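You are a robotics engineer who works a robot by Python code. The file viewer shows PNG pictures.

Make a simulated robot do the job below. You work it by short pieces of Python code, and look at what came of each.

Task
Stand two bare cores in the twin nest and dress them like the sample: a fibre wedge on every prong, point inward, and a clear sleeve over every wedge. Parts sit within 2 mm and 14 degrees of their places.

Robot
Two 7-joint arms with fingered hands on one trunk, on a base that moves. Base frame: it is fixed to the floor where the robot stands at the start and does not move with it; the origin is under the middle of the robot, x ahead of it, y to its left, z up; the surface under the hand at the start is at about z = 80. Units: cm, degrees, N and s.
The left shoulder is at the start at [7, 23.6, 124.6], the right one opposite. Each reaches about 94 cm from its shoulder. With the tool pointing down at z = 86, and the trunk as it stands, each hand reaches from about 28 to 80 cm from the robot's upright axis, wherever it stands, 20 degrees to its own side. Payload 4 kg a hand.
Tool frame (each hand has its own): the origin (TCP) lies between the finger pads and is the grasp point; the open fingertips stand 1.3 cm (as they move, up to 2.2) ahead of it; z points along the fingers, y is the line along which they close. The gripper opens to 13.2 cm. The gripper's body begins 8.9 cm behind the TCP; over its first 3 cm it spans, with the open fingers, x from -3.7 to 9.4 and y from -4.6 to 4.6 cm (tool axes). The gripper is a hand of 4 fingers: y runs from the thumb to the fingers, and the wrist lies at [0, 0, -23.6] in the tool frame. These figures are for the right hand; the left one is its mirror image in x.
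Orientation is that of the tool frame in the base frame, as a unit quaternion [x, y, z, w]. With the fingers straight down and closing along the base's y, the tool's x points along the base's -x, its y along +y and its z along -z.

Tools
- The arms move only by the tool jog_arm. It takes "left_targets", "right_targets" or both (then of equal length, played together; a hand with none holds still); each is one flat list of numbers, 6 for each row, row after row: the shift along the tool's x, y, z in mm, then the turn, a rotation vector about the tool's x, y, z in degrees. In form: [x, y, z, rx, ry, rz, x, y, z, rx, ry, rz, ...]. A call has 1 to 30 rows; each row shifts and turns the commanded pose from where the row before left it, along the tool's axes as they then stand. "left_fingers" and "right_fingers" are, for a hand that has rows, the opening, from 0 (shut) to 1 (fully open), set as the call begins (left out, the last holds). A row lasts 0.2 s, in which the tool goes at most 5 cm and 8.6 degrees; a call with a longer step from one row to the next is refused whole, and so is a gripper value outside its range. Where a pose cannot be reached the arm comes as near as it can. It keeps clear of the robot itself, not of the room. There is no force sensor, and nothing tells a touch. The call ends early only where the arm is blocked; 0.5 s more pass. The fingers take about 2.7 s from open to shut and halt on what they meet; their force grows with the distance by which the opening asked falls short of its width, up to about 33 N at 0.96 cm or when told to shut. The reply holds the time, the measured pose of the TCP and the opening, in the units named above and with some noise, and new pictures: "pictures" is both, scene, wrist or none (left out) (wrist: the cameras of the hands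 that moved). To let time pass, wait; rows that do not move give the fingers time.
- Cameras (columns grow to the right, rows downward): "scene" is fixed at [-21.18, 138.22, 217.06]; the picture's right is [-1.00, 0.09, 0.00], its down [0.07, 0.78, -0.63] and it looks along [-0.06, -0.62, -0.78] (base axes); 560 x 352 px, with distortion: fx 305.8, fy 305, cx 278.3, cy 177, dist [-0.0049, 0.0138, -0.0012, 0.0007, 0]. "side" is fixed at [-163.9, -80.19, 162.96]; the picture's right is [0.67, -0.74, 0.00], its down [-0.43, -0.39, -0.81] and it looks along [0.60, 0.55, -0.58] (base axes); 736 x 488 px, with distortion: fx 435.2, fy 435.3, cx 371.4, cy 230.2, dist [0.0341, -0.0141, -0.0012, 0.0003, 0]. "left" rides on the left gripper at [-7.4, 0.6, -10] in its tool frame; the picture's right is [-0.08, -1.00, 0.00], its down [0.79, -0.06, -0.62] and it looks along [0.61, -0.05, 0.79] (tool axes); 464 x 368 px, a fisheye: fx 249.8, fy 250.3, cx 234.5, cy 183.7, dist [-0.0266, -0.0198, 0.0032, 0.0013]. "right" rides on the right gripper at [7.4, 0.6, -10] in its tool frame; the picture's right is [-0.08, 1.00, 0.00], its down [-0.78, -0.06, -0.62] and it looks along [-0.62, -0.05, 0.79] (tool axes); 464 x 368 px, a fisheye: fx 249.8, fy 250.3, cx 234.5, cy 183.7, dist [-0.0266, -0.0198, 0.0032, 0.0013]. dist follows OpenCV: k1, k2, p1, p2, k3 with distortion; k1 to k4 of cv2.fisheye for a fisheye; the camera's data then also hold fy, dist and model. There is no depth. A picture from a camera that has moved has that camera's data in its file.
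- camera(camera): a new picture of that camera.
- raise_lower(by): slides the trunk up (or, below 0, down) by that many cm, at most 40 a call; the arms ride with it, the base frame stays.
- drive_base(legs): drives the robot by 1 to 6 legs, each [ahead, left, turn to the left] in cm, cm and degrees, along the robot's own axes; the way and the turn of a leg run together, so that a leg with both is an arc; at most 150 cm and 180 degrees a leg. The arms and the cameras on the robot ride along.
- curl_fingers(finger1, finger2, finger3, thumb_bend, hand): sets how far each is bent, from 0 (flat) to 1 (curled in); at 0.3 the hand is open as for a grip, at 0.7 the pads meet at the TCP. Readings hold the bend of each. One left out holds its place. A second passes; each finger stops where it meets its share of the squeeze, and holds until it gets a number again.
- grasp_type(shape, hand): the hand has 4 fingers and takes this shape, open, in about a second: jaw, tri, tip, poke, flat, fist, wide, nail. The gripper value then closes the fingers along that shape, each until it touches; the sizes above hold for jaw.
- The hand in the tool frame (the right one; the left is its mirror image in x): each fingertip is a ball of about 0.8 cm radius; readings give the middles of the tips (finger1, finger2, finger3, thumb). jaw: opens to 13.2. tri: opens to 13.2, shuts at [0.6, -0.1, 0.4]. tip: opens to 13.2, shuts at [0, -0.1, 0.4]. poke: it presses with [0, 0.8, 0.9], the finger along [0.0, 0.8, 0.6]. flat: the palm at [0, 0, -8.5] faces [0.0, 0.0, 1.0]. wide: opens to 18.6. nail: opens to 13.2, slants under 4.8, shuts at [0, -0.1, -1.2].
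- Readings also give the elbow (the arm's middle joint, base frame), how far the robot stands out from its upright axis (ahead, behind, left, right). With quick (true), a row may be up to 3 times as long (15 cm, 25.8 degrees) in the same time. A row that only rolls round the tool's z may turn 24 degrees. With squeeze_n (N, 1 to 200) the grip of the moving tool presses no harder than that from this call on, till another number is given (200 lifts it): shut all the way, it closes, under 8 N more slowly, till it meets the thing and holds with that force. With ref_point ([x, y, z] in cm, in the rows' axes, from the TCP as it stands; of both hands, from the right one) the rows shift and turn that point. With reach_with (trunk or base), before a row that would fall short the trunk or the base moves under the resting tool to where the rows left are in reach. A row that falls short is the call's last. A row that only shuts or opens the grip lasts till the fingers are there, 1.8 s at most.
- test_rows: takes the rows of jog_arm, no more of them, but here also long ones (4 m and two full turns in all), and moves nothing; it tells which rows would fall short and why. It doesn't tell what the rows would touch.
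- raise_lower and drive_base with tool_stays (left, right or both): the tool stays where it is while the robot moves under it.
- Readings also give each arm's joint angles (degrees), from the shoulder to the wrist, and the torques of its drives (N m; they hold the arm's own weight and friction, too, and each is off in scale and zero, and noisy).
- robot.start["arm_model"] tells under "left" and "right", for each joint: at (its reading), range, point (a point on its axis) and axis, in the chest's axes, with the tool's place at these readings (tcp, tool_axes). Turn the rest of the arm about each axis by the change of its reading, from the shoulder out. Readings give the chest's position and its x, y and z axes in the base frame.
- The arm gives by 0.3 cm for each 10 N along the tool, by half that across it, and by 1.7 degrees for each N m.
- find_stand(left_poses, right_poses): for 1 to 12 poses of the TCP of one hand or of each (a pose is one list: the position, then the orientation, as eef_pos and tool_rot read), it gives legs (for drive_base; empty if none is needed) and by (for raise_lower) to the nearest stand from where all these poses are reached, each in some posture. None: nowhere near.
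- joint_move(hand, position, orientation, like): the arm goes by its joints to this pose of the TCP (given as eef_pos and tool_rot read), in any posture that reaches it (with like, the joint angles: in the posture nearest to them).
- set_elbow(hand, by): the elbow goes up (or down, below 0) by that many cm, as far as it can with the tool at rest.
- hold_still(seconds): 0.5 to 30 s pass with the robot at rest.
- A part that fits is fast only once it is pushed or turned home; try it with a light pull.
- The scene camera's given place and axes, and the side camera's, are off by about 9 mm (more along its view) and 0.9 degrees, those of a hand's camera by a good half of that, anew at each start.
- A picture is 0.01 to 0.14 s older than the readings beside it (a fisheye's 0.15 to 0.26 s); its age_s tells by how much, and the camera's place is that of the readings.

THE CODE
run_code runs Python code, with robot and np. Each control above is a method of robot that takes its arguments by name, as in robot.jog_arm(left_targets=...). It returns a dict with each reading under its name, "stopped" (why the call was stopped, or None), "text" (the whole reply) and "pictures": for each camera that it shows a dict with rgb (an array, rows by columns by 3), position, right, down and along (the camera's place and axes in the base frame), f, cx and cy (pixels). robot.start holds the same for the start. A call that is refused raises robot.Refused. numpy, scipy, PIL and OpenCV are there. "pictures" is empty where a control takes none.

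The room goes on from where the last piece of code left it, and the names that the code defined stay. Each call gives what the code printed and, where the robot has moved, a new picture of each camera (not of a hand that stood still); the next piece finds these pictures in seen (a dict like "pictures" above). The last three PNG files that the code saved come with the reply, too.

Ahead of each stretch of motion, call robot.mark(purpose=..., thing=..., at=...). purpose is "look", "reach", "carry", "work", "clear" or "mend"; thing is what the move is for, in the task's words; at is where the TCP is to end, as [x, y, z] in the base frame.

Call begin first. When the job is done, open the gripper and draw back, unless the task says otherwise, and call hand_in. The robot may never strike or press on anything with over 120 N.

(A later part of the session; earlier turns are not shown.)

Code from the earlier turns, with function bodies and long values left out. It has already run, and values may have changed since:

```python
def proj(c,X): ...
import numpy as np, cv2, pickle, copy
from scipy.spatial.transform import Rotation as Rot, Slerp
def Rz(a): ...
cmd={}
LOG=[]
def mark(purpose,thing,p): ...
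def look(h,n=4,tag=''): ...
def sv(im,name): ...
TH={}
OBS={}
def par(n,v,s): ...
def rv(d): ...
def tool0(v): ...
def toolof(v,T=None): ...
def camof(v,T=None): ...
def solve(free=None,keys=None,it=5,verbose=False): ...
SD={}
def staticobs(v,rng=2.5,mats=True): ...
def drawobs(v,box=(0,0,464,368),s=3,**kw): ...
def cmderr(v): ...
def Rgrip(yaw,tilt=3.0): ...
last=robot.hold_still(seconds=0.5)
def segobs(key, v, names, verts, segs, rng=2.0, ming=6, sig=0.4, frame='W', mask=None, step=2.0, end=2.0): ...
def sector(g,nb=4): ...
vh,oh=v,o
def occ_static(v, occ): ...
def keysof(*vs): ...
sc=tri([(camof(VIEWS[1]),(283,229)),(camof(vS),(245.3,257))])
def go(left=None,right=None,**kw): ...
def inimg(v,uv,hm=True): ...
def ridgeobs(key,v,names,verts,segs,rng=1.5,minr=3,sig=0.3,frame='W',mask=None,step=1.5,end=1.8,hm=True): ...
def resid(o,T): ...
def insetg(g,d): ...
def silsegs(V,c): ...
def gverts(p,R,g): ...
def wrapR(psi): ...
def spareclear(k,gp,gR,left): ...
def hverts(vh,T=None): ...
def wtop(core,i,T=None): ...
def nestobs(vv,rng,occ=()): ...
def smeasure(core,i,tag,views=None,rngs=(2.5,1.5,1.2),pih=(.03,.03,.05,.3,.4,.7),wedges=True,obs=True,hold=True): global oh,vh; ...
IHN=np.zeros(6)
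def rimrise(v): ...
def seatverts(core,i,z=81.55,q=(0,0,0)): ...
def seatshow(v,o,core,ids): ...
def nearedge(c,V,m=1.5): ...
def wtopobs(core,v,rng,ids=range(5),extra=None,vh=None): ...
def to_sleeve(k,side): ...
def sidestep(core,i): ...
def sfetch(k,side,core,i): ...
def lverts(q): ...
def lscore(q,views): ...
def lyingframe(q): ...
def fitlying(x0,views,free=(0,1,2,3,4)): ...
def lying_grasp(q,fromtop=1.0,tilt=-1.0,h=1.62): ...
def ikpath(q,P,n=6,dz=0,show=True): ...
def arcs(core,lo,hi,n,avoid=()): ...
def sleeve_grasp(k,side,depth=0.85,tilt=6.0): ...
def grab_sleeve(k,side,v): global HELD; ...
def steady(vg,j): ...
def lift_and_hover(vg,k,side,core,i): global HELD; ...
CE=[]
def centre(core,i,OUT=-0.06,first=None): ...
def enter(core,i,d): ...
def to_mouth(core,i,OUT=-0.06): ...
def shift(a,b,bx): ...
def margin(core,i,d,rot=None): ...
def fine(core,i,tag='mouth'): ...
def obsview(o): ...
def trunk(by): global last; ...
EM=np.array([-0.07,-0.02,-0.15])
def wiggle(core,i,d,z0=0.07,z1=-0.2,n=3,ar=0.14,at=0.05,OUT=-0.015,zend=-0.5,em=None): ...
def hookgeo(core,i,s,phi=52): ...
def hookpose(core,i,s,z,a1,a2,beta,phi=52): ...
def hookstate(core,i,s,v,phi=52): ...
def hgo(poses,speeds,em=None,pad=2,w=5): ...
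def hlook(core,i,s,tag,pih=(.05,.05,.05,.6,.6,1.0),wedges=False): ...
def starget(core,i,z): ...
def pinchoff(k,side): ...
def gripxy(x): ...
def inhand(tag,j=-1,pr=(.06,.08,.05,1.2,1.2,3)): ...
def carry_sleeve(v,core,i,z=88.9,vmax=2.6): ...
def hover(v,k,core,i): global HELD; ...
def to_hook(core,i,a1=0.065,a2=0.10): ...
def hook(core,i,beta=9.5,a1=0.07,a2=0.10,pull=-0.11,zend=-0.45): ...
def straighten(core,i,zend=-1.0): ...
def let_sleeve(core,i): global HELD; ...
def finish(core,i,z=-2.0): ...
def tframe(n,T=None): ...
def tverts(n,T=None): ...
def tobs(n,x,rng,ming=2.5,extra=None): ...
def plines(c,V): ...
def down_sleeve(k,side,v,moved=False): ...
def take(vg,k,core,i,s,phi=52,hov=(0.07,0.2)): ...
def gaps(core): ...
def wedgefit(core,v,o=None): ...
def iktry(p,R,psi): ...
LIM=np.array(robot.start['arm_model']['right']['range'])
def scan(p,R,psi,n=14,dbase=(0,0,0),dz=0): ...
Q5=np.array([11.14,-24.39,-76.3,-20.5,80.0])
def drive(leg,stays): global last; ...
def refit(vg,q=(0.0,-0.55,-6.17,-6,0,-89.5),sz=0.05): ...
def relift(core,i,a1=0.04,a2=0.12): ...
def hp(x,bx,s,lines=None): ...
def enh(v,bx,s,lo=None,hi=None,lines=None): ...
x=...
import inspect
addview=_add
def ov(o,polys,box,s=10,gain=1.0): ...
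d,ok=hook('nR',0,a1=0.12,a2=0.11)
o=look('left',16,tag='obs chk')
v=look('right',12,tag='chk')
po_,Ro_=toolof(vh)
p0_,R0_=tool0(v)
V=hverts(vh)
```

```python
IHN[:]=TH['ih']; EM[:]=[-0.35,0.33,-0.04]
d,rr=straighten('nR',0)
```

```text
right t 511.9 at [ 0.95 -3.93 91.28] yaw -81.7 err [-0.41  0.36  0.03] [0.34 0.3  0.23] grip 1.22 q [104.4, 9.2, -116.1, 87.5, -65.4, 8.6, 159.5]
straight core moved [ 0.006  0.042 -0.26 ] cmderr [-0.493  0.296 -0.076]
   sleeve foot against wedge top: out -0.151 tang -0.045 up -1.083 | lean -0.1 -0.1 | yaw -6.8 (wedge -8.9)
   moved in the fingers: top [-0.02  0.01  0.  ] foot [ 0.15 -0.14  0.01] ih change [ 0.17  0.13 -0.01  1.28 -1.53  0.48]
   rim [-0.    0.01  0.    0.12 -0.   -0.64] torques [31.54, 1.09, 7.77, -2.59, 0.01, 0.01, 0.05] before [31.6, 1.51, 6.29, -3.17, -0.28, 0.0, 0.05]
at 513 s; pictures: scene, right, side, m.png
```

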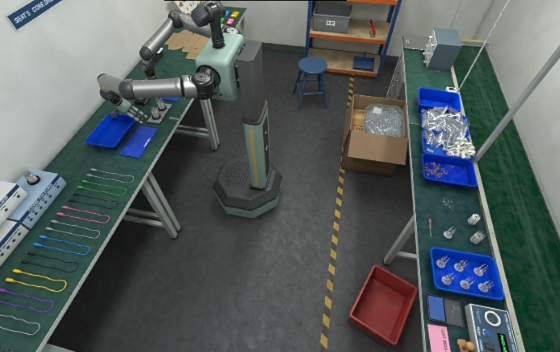

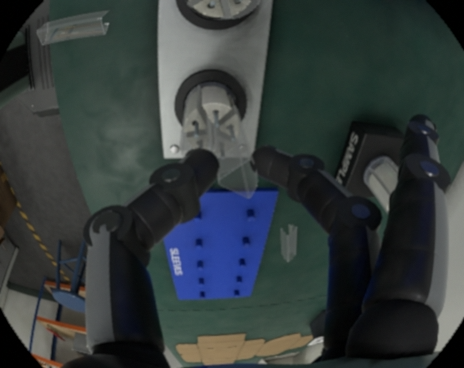

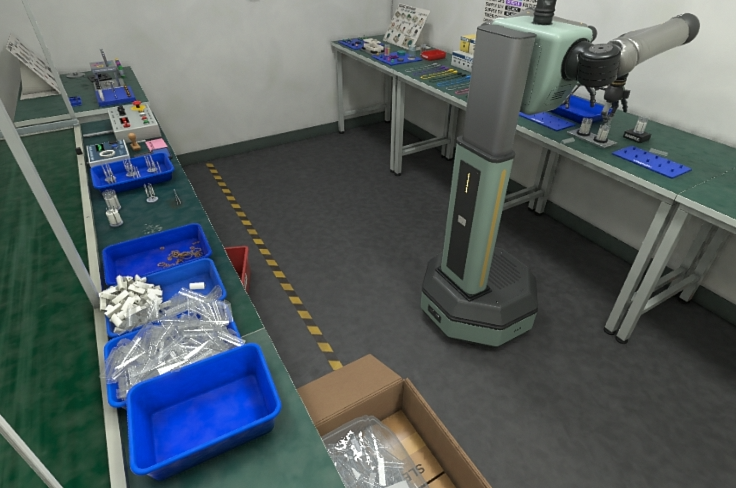

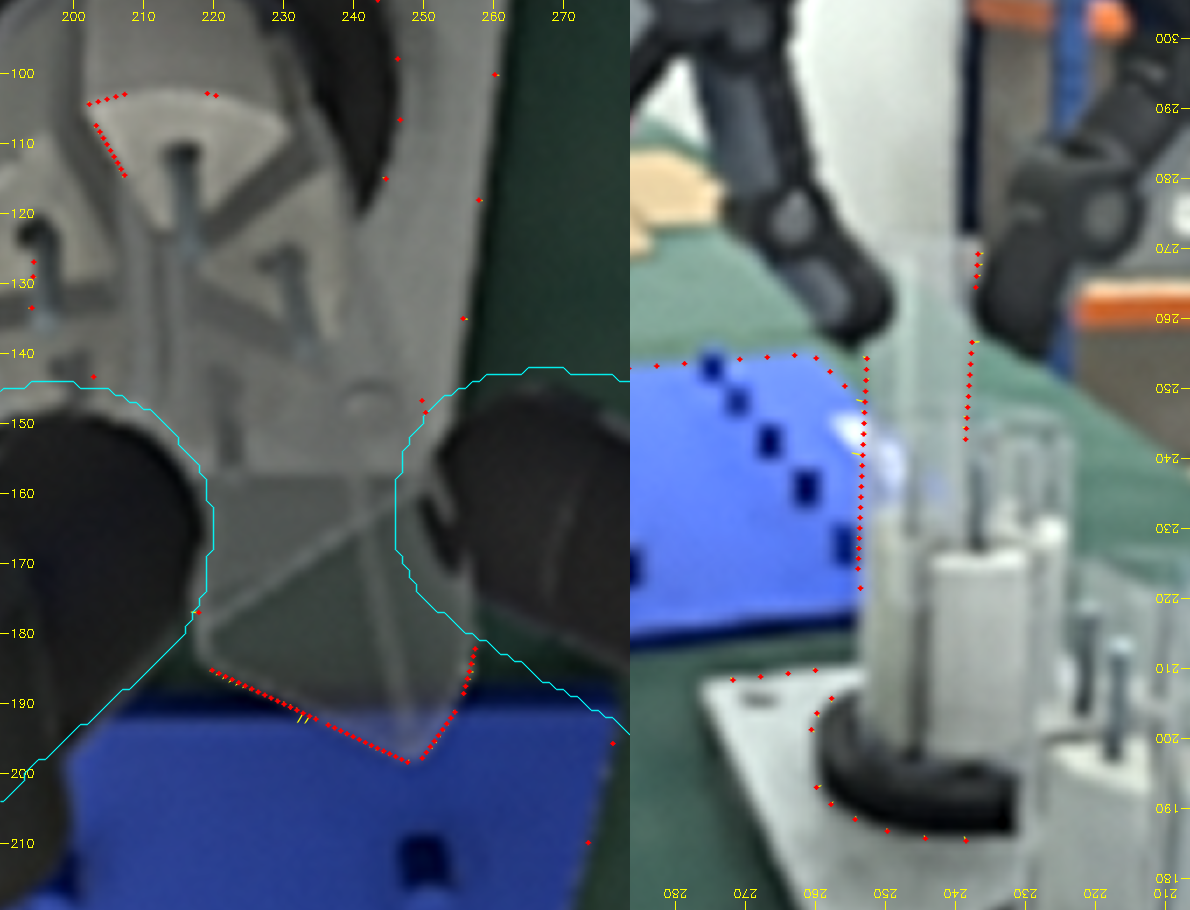

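```python
EM[:]=[-0.45,0.32,-0.06]; CE[:]=CE[-2:]
v,o=finish('nR',0,z=-2.05); wedgefit('nR',v)
```

```text
right t 514.0 at [ 1.13 -3.91 90.32] yaw -81.7 err [-0.32  0.36  0.06] [0.14 0.21 0.45] grip 1.22 q [103.3, 8.7, -116.5, 86.3, -64.9, 8.1, 159.0]
deep core moved [0.045 0.014 0.389] cmderr [-0.413  0.337 -0.037]
   sleeve foot against wedge top: out -0.020 tang -0.024 up -2.030 | lean -0.1 -0.0 | yaw -7.3 (wedge -8.9)
   moved in the fingers: top [-0.01  0.01  0.01] foot [ 0.04 -0.04  0.01] ih change [ 0.04  0.03  0.    0.35 -0.47 -0.18]
[-0.    0.   -0.    0.06 -0.   -0.41] [31.05, 0.63, 7.56, -2.68, 0.14, -0.04, 0.02]
right t 515.7 at [ 1.14 -3.92 90.33] yaw -81.7 err [-0.3   0.36  0.07] [0.24 0.14 0.46] grip 2.45 q [103.3, 8.7, -116.5, 86.4, -64.9, 8.1, 159.0]
right t 516.9 at [ 1.33 -4.09 92.43] yaw -81.6 err [-0.11  0.19 -0.03] [0.2  0.31 0.54] grip 2.45 q [105.1, 9.3, -115.2, 87.0, -66.6, 9.5, 158.9]
nR [ 0.141 -4.316 10.674] [[-0.06, 0.02, -8.91], [-0.02, 0.08, -1.57], [-0.01, 0.01, -2.19], [0.01, -0.01, -3.83], [-0.05, 0.04, -2.5]]
   gaps i|i+1 (inner, outer) [(0.26, 0.46), (0.35, 0.35), (0.35, 0.33), (0.24, 0.29), (0.36, 0.22)]
at 517 s; pictures: scene, right, side, c.png, d.png, a.png
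```

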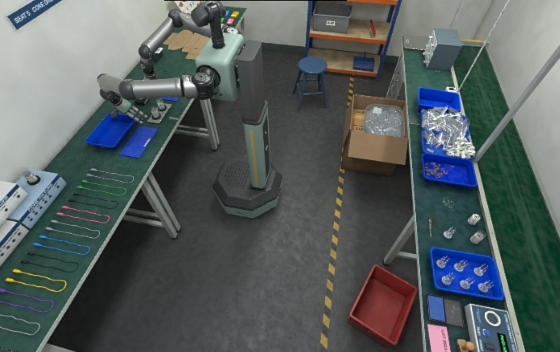

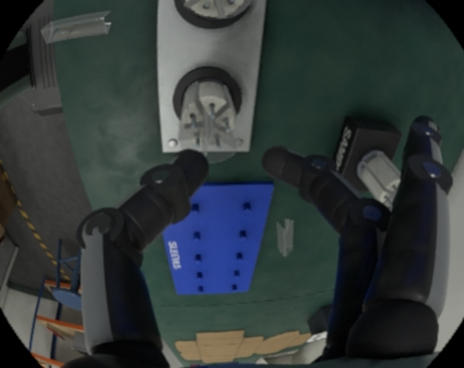

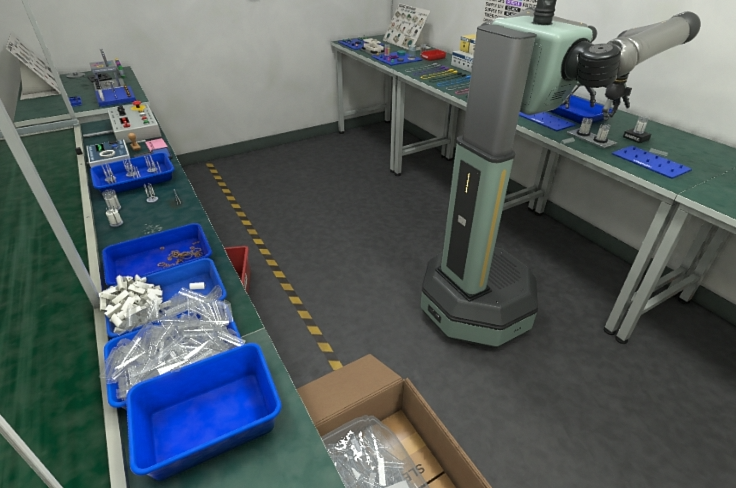

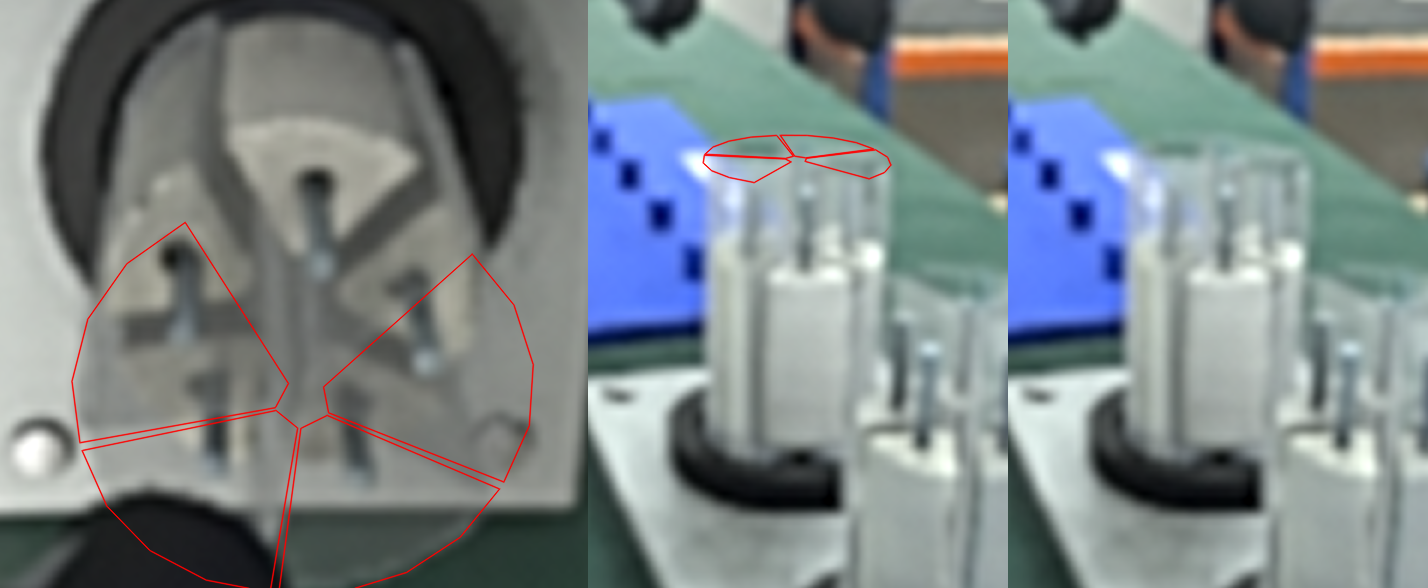

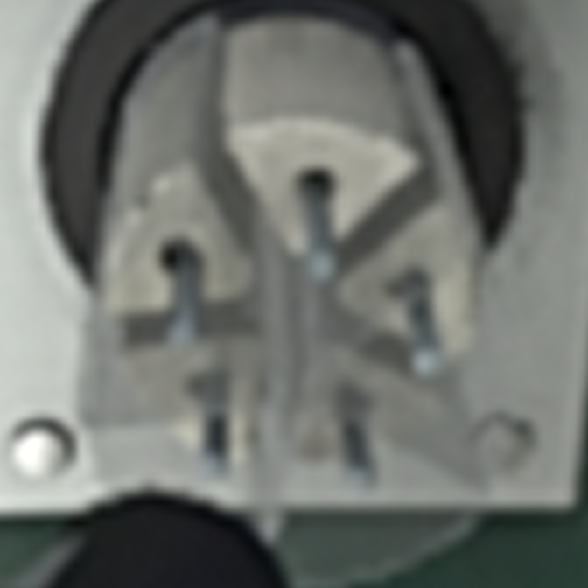

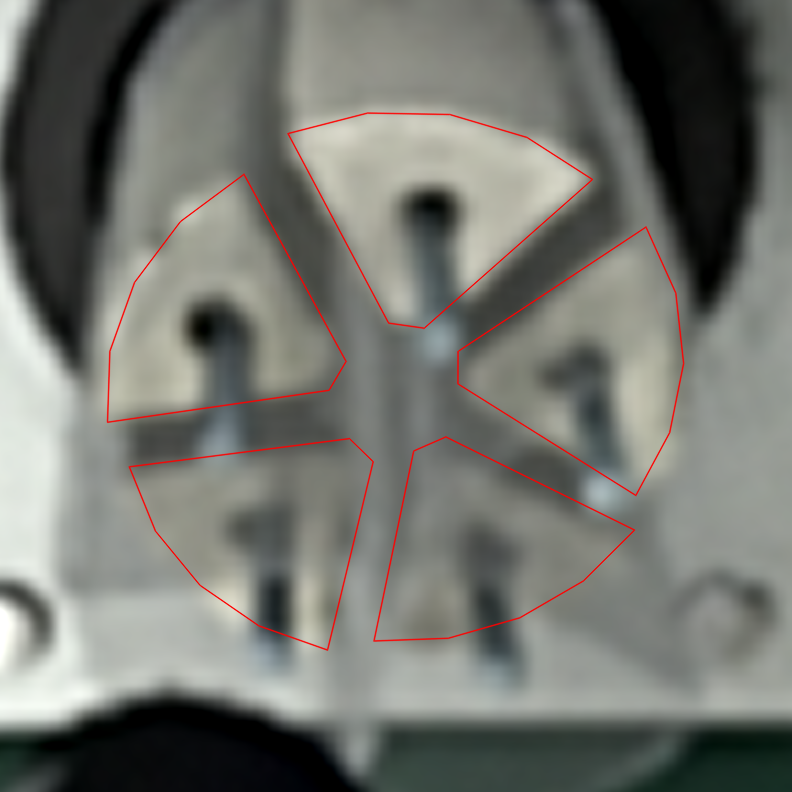

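```python
o=look('left',16,tag='obs tips'); obsview(o); nestobs(o,1.5); solve(['v%d'%o['id']],keysof(o))
for kk in keysof(o): OBS.pop(kk)
pt,Rt=toolof(v); tips=np.array(v['read']['right_fingertips']); print(tips,last['right_grip_width'])
c=camof(o); polys=[]
for t_ in tips:
    X=pt+Rt@t_; d_=X-c['position']; d_/=np.linalg.norm(d_); e1=np.cross(d_,[0,0,1]); e1/=np.linalg.norm(e1); e2=np.cross(e1,d_)
    polys.append(np.array([X+0.8*(np.cos(a)*e1+np.sin(a)*e2) for a in np.linspace(0,2*np.pi,40)]))
    polys.append(np.array([X-1.05*e2+e1*0.8,X-1.05*e2-e1*0.8]))
u=proj(c,pt).round().astype(int); print(u)
A=ov(o,polys,(u[0]-50,u[1]-28,u[0]+45,u[1]+30),12,1.0); h_=A.shape[1]//2; A=np.vstack([A[:,:h_],A[:,h_:]])[::-1,::-1]; A=(255*(A/255.)**0.6).astype(np.uint8); sv(A,'a.png')
```

```text
[[ 2.3   9.55 -0.61]
 [-0.02  2.    0.46]
 [-2.28 10.36 -1.19]
 [ 0.05 -2.23  0.4 ]] 2.45
[245 275]
at 517 s; pictures: a.png
```

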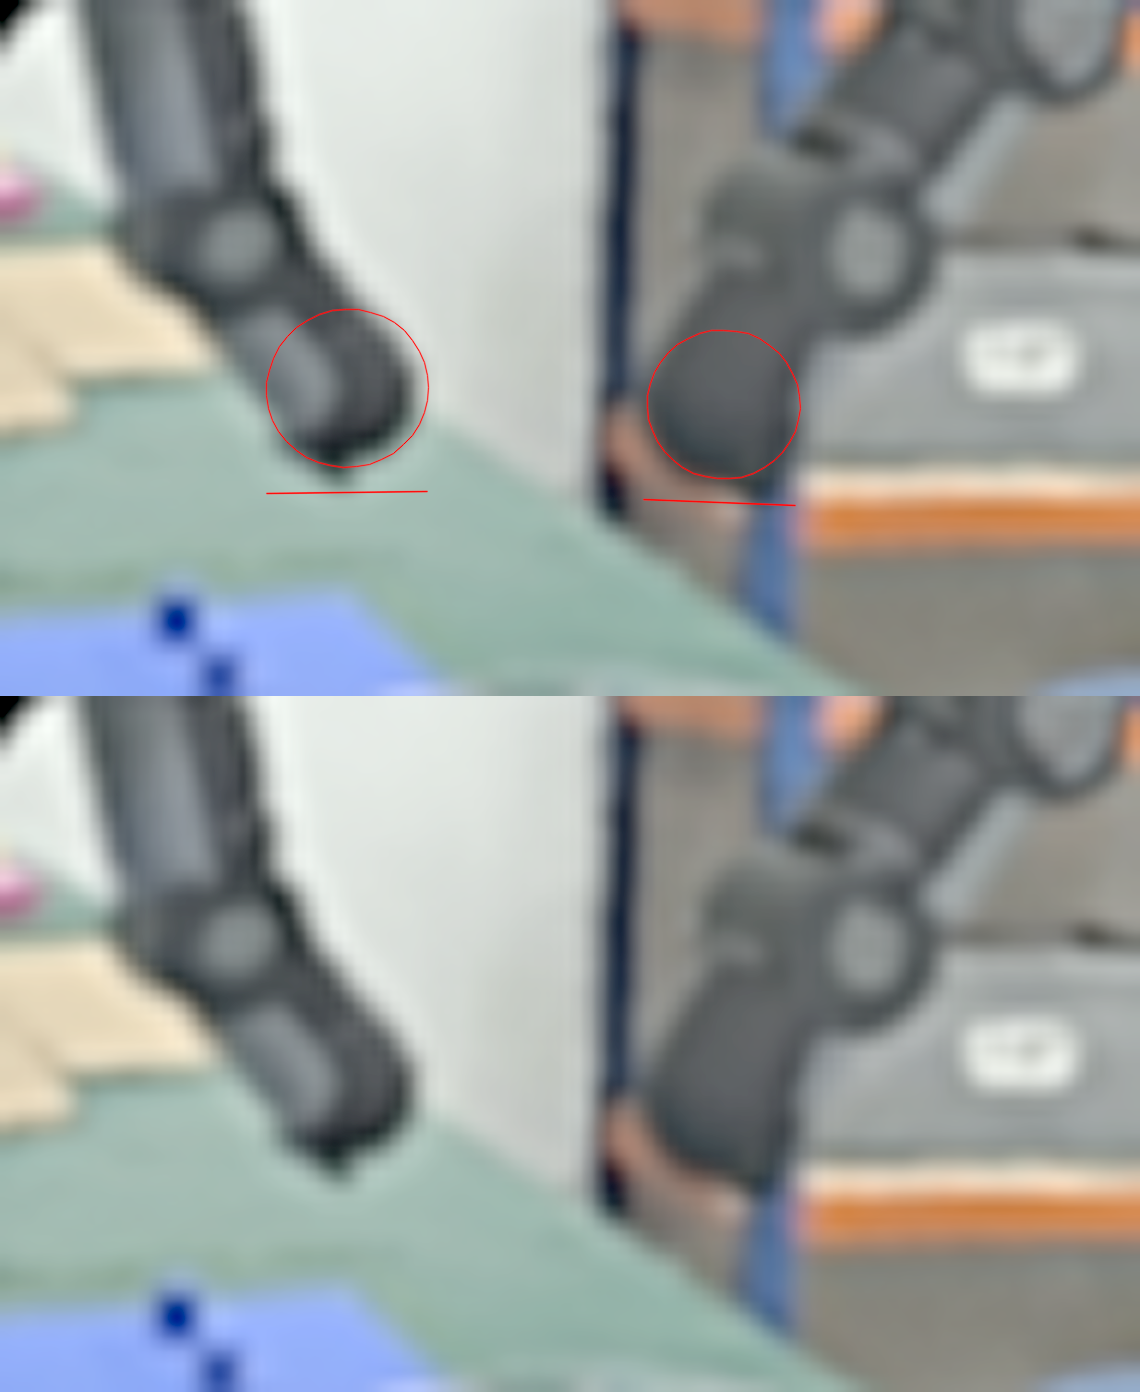

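```python
q=np.array(Q5,float); p,R=lyingframe(q); V=lverts(q); left=np.cross([0,0,1.],-R[:,2])
print('section (left,up)',np.c_[(V[:7]-p)@left,V[:7,2]-80].round(2).tolist(),'top',p)
def lgrasp(q,fromtop=1.0,pitch=12.0,hb=1.08,tilt=2.0,flip=False):
    p,R=lyingframe(q); V=lverts(q); ax=R[:,2]; sd=Rz(q[2])[:,1]; s=lambda X:(X-p)@sd; Vc=V[:7]
    iC=max((2,6),key=lambda i:Vc[i][2]); iB=8-iC; iA=min((0,1),key=lambda i:s(Vc[i]))
    A=np.array([s(Vc[iA]),Vc[iA][2]-80]); B=np.array([s(Vc[iB]),Vc[iB][2]-80]); C=np.array([s(Vc[iC]),Vc[iC][2]-80])
    t=(A-B)/np.linalg.norm(A-B); n=np.array([-t[1],t[0]]); yT=B[0]+(0.8-n[1]*(hb-B[1]))/n[0]; yF=C[0]+np.sqrt(0.64-(hb-C[1])**2)
    L=TH['sg'][4]; P=p+ax*(L-fromtop if flip else fromtop)+sd*(yT+yF)/2; P[2]=80+hb
    gR=Rgrip(wrapR(q[2]+(180 if flip else 0)),tilt)@rv([0,-pitch,0])
    print('   tip centres %.2f apart; corner %.2f high'%(yF-yT,C[1])); return P-gR@np.array([0.02,-0.1,0.45]),gR,P
gp,gR,PP=lgrasp(Q5); print(gp,gR[:,2],gR[:,0],'spare tips z',[(gp+gR@t_)[2].round(2) for t_ in tips])
# level pose at the peg
def standpose(p,R,gp,gR,peg,apex,z):
    L=TH['sg'][4]; foot=p+R[:,2]*L; Rs=R@np.diag([1.,-1,-1]); D=Rz(apex)@Rs.T; return np.r_[peg,z]+D@(gp-foot),D@gR
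for apex in(263.5,245,225):
    sp,sR=standpose(p,R,gp,gR,np.array([4.78,-27.3]),apex,80.7); print(apex,sp.round(2),sR[:,2].round(2),'wrist',(sp-23.6*sR[:,2]).round(1))
    q_=ikpath(last['right_joint angles'],[cmd['right'],(gp+[0,0,5],gR),(gp,gR),(gp+[0,0,3],gR),(sp+[0,0,3],sR),(sp,sR)],n=10)
print(LIM)
```

```text
section (left,up) [[0.21, 1.78], [0.45, 1.69], [0.9, 0.0], [0.29, -0.09], [-0.3, 0.03], [-0.83, 0.33], [-1.23, 0.79]] top [ 10.345 -21.13   80.845]
   tip centres 3.42 apart; corner 0.79 high
[ 10.908 -21.946  81.528] [ 0.082 -0.194 -0.978] [-0.225  0.952 -0.208] spare tips z [np.float64(81.98), np.float64(81.15), np.float64(83.53), np.float64(81.05)]
263.5 [  5.29 -27.88  86.48] [-0.2   0.96 -0.21] wrist [ 10.1 -50.5  91.4]
     [  96.   12. -124.   59.  -70.   10.  124.] 0.0
     [  88.   11. -119.   52.  -70.    5.  120.] 0.0
     [  93.   12. -122.   56.  -70.    8.  123.] 0.0
     [  65.   26. -109.   10.   -0.  109.  144.] 0.66
     [  62.   26. -109.   10.   -0.  106.  142.] 1.559
245 [  5.08 -28.01  86.48] [ 0.11  0.97 -0.21] wrist [  2.5 -50.9  91.4]
     [  96.   12. -124.   59.  -70.   10.  124.] 0.0
     [  88.   11. -119.   52.  -70.    5.  120.] 0.0
     [  93.   12. -122.   56.  -70.    8.  123.] 0.0
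     [ 64.  48. -91.  49. -32.  76. 122.] 0.0
     [ 62.  45. -94.  44. -23.  79. 126.] 0.0
225 [  4.82 -28.07  86.48] [ 0.44  0.88 -0.21] wrist [ -5.5 -48.7  91.4]
     [  96.   12. -124.   59.  -70.   10.  124.] 0.0
     [  88.   11. -119.   52.  -70.    5.  120.] 0.0
     [  93.   12. -122.   56.  -70.    8.  123.] 0.0
     [ 33.  59. -50.  76. -27.  46. 131.] 0.0
     [ 33.  56. -52.  71. -28.  48. 127.] 0.0
[[ -66.  170.]
 [ -23.  147.]
 [-147.  147.]
 [   2.  144.]
 [ -84.   84.]
 [-115.  115.]
 [-172.  172.]]
at 517 s; pictures: none, as the robot has not moved
```

```python
gp,gR,PP=lgrasp(Q5,hb=1.1); p0,R0=cmd['right']; S_=Slerp([0,1],Rot.from_matrix([R0,gR])); Ri=lambda t:S_(t).as_matrix()
E_=np.array([-0.2,0.3,-0.15])
WP=[(np.array([3.0,-10.5,92.4]),Ri(0.3),3.0),(np.array([8.0,-18.5,90.0]),Ri(0.8),3.5),(gp-E_+[-0.4,0.5,5.0],gR,2.5),(gp-E_+[0,0,2.6],gR,1.3)]
pp=[(p0,R0)]+[w[:2] for w in WP]+[(gp,gR)]
for (a,Ra),(b,Rb) in zip(pp[:-1],pp[1:]): print([spareclear('x',a*(1-t)+b*t,Ra,[]) for t in(0.25,0.5,0.75,1)])
r=go(right=WP,test=True); print(r['text'] if isinstance(r,dict) else r)
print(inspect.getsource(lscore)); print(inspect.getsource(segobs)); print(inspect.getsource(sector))
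```

```text
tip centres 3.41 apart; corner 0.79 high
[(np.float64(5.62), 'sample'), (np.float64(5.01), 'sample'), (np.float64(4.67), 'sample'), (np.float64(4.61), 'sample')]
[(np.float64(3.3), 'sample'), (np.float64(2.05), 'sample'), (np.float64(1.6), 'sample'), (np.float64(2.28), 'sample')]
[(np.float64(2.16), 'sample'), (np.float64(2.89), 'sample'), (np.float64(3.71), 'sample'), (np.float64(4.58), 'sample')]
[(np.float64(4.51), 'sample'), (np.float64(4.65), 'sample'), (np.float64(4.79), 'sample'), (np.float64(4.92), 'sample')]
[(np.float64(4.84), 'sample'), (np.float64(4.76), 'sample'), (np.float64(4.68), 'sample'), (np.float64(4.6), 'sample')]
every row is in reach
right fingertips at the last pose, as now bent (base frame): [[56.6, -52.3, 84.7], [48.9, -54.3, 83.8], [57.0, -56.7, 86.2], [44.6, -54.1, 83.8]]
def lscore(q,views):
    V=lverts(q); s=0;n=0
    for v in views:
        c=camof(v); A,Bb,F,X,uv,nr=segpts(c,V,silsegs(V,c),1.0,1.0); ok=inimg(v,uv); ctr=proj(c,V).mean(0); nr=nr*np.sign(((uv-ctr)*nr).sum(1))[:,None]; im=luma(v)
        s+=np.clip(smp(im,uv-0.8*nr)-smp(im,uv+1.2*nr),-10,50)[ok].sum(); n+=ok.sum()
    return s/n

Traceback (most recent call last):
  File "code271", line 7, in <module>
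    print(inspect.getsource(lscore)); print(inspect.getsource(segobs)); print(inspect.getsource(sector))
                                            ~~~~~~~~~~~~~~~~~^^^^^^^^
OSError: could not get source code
at 517 s; pictures: scene, side
```

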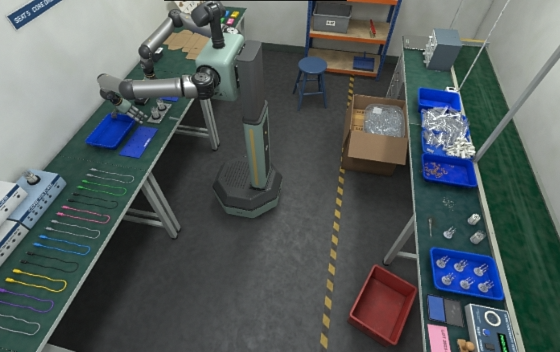

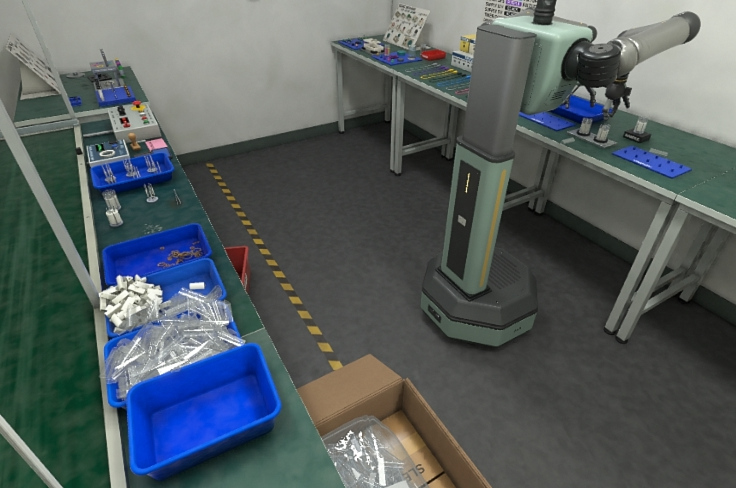

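```python
polys=[]
for t_ in tips:
    X=gp+gR@t_; polys.append(np.array([X+1.05*np.array([np.cos(a),np.sin(a),0]) for a in np.linspace(0,2*np.pi,30)]))
V=lverts(Q5); polys+=[V[:7],V[7:]]
sv(ov(v,polys,(240,100,420,280),4,1.6),'a.png')
sv(ov(o,polys,(255,205,345,290),7,1.0)[::-1,::-1],'b.png')
```

```text
at 517 s; pictures: a.png, b.png
```

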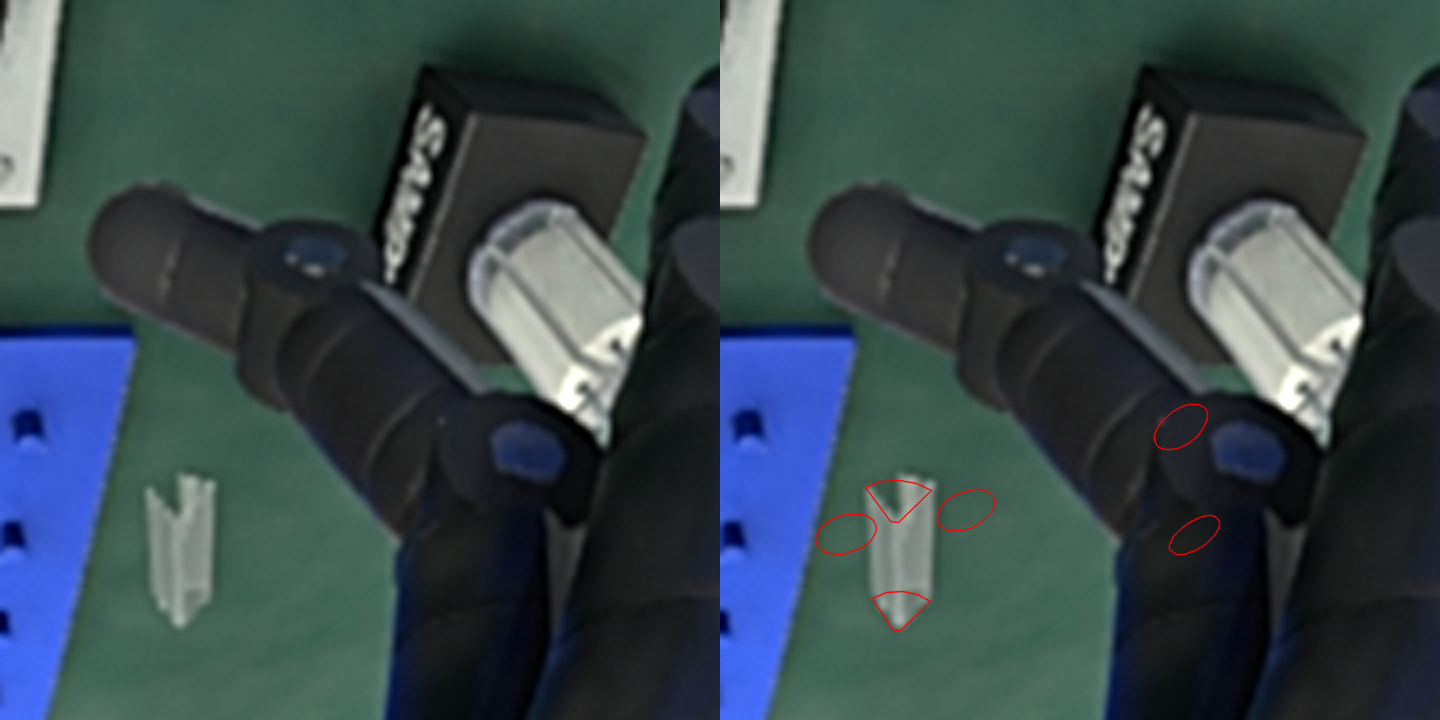

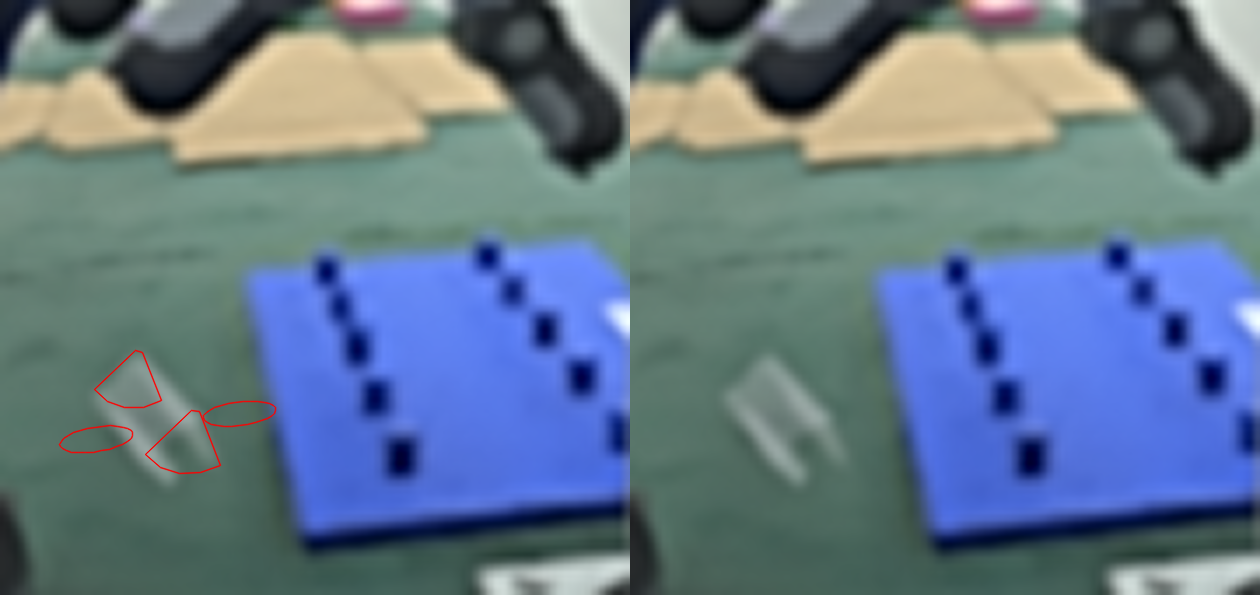

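```python
WP[1]=(np.array([7.2,-19.3,90.3]),Ri(0.8),3.5); WP[2]=(gp-E_+[-0.5,0.2,5.0],gR,2.5)
mark('mend','clear sleeve',gp)
go(right=WP,rf=0.2,pad=2)
v=look('right',6,tag='pre lying5'); addview(v,0.2,0.15)
for rng in(6,3,1.5):
    staticobs(v,rng); occ_static(v,[lverts(Q5)]); solve(['v%d'%v['id']],keysof(v))
rr=np.concatenate([resid(OBS[kk],TH) for kk in keysof(v)]); print(len(rr),np.sqrt(np.minimum(rr**2,2).mean()),TH['v%d'%v['id']],SD['v%d'%v['id']].round(2),cmderr(v))
sv(drawobs(v,(0,0,464,368),2.5,gain=1.3),'b.png')
for kk in keysof(v): OBS.pop(kk)
x,sc=fitlying(Q5,[v],free=(0,1,2,3)); print(x,sc); V=lverts(x)
sv(ov(v,[V[:7],V[7:]]+[V[[j,j+7]] for j in(0,1,2,6)],(195,100,275,240),7,1.3),'a.png')
```

```text
right t 519.6 at [ 10.9  -22.06  84.23] yaw -76.0 err [-0.21  0.19 -0.07] [0.45 0.06 0.34] grip 2.76 q [94.6, 11.7, -125.1, 58.7, -67.1, 10.2, 124.9]
12 0.14565180064963104 [-0.008 -0.003  0.017  0.031 -0.007  0.022] [0.11 0.17 0.08 0.12 0.15 0.13] (array([-0.389,  0.198, -0.176]), array([ 0.399, -0.034,  0.427]))
Traceback (most recent call last):
  File "code273", line 8, in <module>
    sv(drawobs(v,(0,0,464,368),2.5,gain=1.3),'b.png')
       ~~~~~~~^^^^^^^^^^^^^^^^^^^^^^^^^^^^^^
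  File "code11", line 7, in zoom
    im=cv2.warpAffine(im,M,((x1-x0)*s,(y1-y0)*s),flags=cv2.INTER_CUBIC)
cv2.error: OpenCV(4.12.0) :-1: error: (-5:Bad argument) in function 'warpAffine'
> Overload resolution failed:
>  - Can't parse 'dsize'. Sequence item with index 0 has a wrong type
>  - Can't parse 'dsize'. Sequence item with index 0 has a wrong type
at 520 s; pictures: scene, right, side
```

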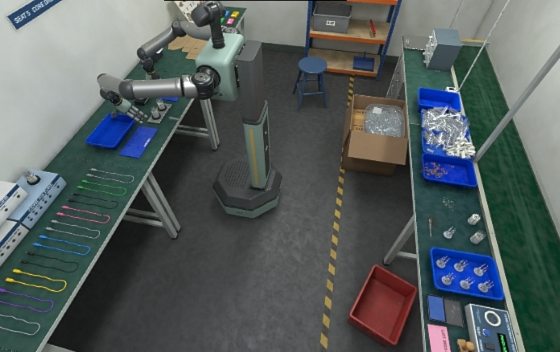

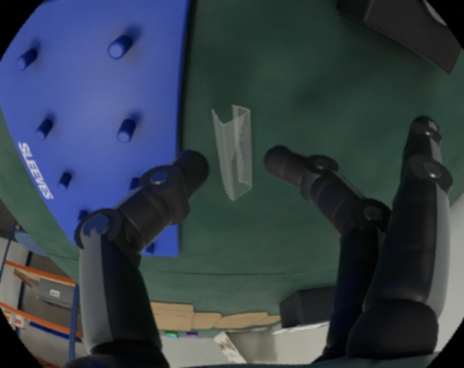

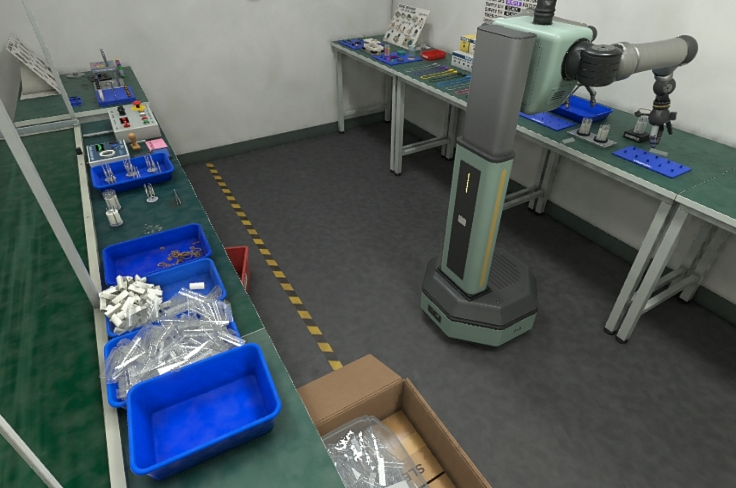

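```python
sv(drawobs(v,(0,0,464,368),3,gain=1.3),'b.png')
for kk in keysof(v): OBS.pop(kk)
x,sc=fitlying(Q5,[v],free=(0,1,2,3)); print(x,sc); V=lverts(x)
sv(ov(v,[V[:7],V[7:]]+[V[[j,j+7]] for j in(0,1,2,6)],(195,90,275,215),7,1.3),'a.png')
o=look('left',16,tag='obs tips'); obsview(o); nestobs(o,1.5); solve(['v%d'%o['id']],keysof(o))
for kk in keysof(o): OBS.pop(kk)
def tipcircles(o,v):
    pt,Rt=toolof(v); c=camof(o); polys=[]
    for t_ in np.array(v['read']['right_fingertips']):
        X=pt+Rt@t_; d_=X-c['position']; d_/=np.linalg.norm(d_); e1=np.cross(d_,[0,0,1]); e1/=np.linalg.norm(e1); e2=np.cross(e1,d_)
        polys.append(np.array([X+0.8*(np.cos(a)*e1+np.sin(a)*e2) for a in np.linspace(0,2*np.pi,40)]))
    return polys
sv(ov(o,tipcircles(o,v)+[V[:7],V[7:]],(285,212,335,270),12,1.0)[::-1,::-1],'c.png'); print(v['read']['right_fingertips'])
```

```text
[ 11.11  -24.255 -76.248 -20.807  80.   ] 24.311061022897768
[[2.3, 9.55, -0.61], [0.03, 2.08, 0.56], [-2.28, 10.36, -1.19], [0.0, -2.21, 0.27]]
at 520 s; pictures: b.png, a.png, c.png
```

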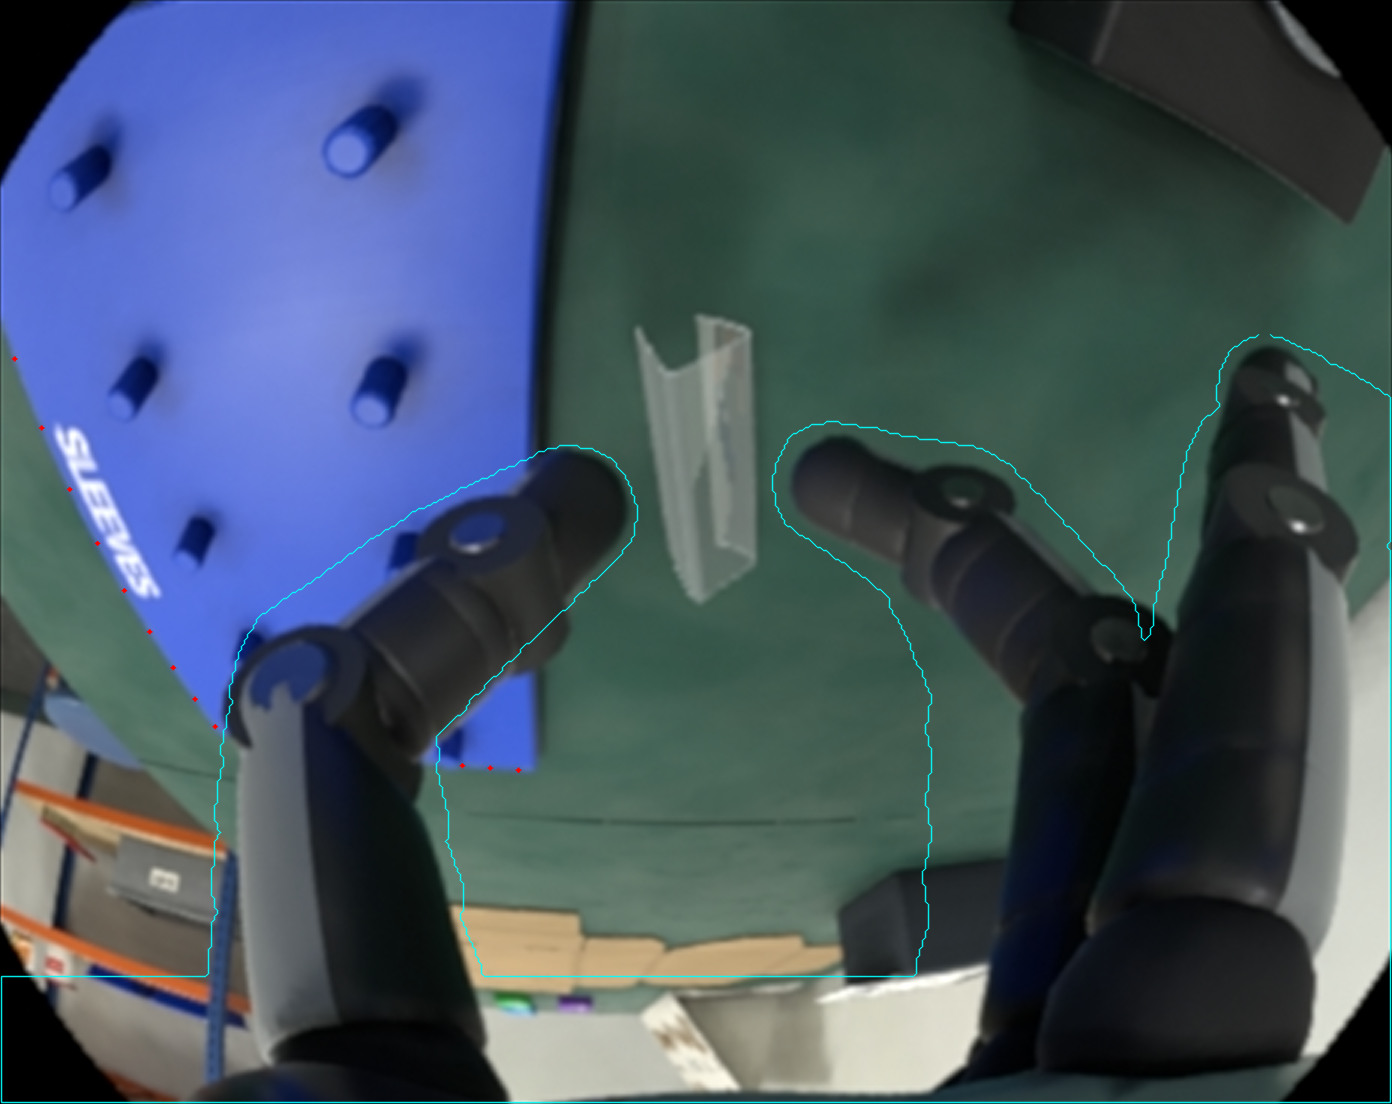

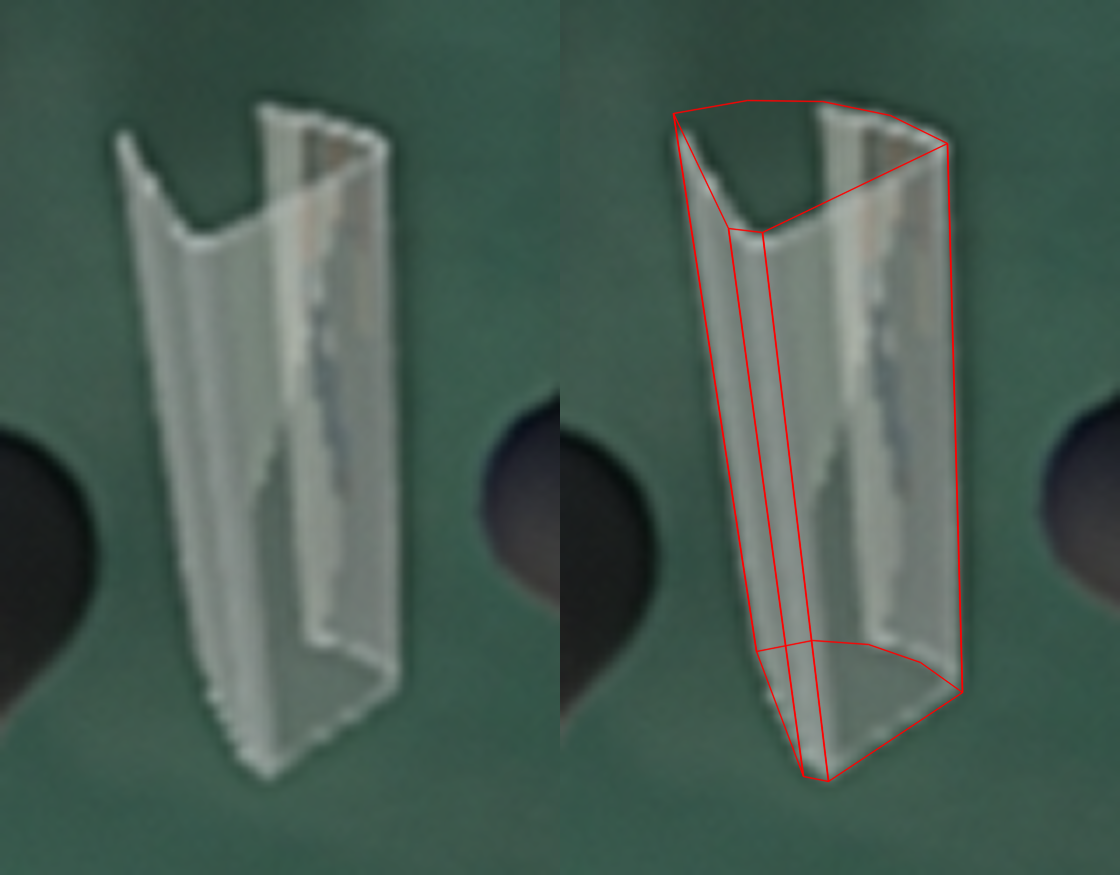

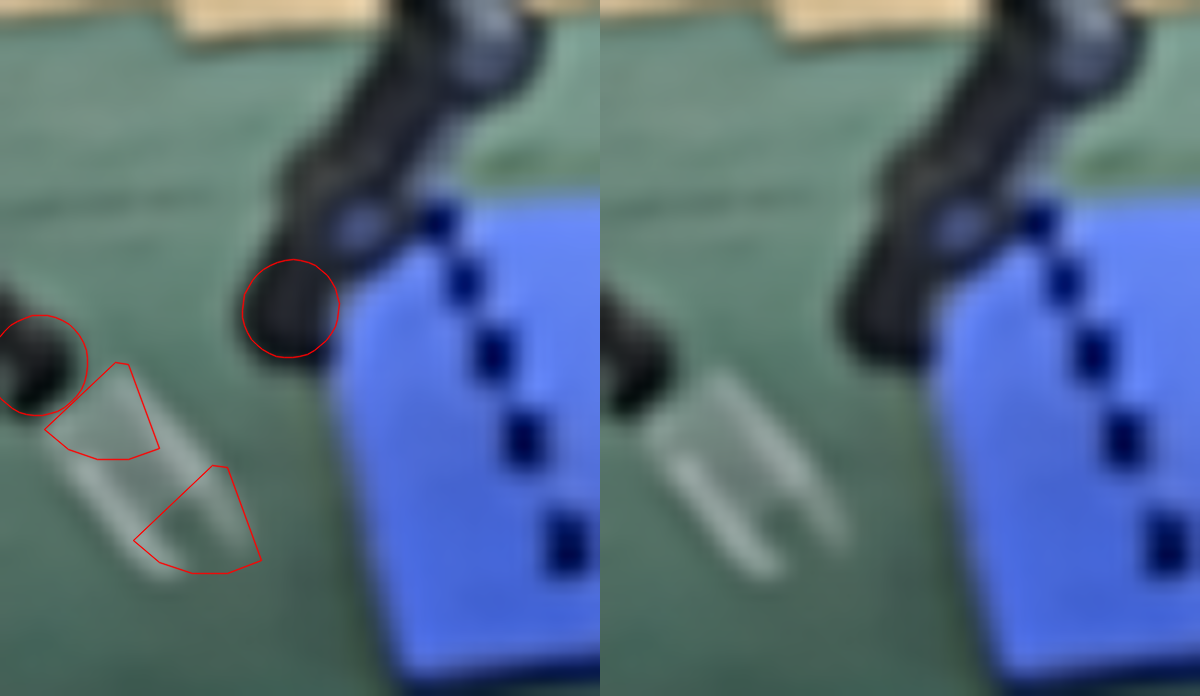

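```python
def lyv(T): return lverts(T['ly'])
def lymid(T): return gverts(*lyingframe(T['ly']),insetg(T['sg'],T['wall'][0]/2))
def lyobs(x,rng,extra=None):
    c=camof(x); V=lyv(TH); S_=silsegs(V,c)
    mk=lambda X,uv,c:(~inimg(x,uv,hm=True))|(X[:,2]<80.4)|(extra(X,uv,c) if extra else False)
    a=segobs('lys',x,['ly'],lyv,S_,rng,3,0.35,mask=mk,step=1.5)
    near=0 if np.linalg.norm(V[:7].mean(0)-c['position'])<np.linalg.norm(V[7:].mean(0)-c['position']) else 7
    b=ridgeobs('lyr',x,['ly'],lymid,[(near+j,near+(j+1)%7) for j in range(7)],rng,3,0.3,mask=mk)
    return a,b
par('ly',x.copy(),[.3,.3,3,3,.3])
for rng in(2.5,1.5,1.2): print(lyobs(v,rng)); solve(['ly'],keysof(v))
rr=np.concatenate([resid(OBS[kk],TH) for kk in keysof(v)]); print(TH['ly'],SD['ly'].round(3),np.sqrt(np.minimum(rr**2,2).mean()))
sv(drawobs(v,(195,90,275,215),8,gain=1.3),'a.png')
for kk in keysof(v): OBS.pop(kk)
print(TH['wall'],[k for k in TH if not k.startswith('v')])
```

```text
(np.int64(76), np.int64(12))
(np.int64(73), np.int64(7))
(np.int64(75), np.int64(6))
[ 11.122 -24.306 -76.268 -18.459  79.955] [0.01  0.026 0.081 0.812 0.027] 0.20515494649404373
[0.04] ['mleft', 'mright', 'plate', 'ring', 'rL', 'rR', 'matW', 'matS', 'fo', 'fr', 'wz', 'w0', 'w1', 'w2', 'w3', 'w4', 'w5', 'w6', 'w7', 'w8', 'w9', 'cg', 'cA', 'cB', 'hA', 'eb', 'hA2', 'hB', 'nR', 'nL', 'wg', 'ho', 'wgrid', 'ih', 'sq', 'pr', 'R1', 'L1', 'R3', 'sgrid', 'sg', 'sz', 's0', 's1', 's2', 's3', 's4', 's5', 's6', 's7', 's8', 's9', 'rb', 'wall', 'sb', 'zw', 'qnR0', 'qnR1', 'qnR2', 'qnR3', 'qnR4', 'qnL0', 'qnL1', 'qnL2', 'qnL3', 'qnL4', 's6up', 't6', 'ly']
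at 520 s; pictures: a.png
```

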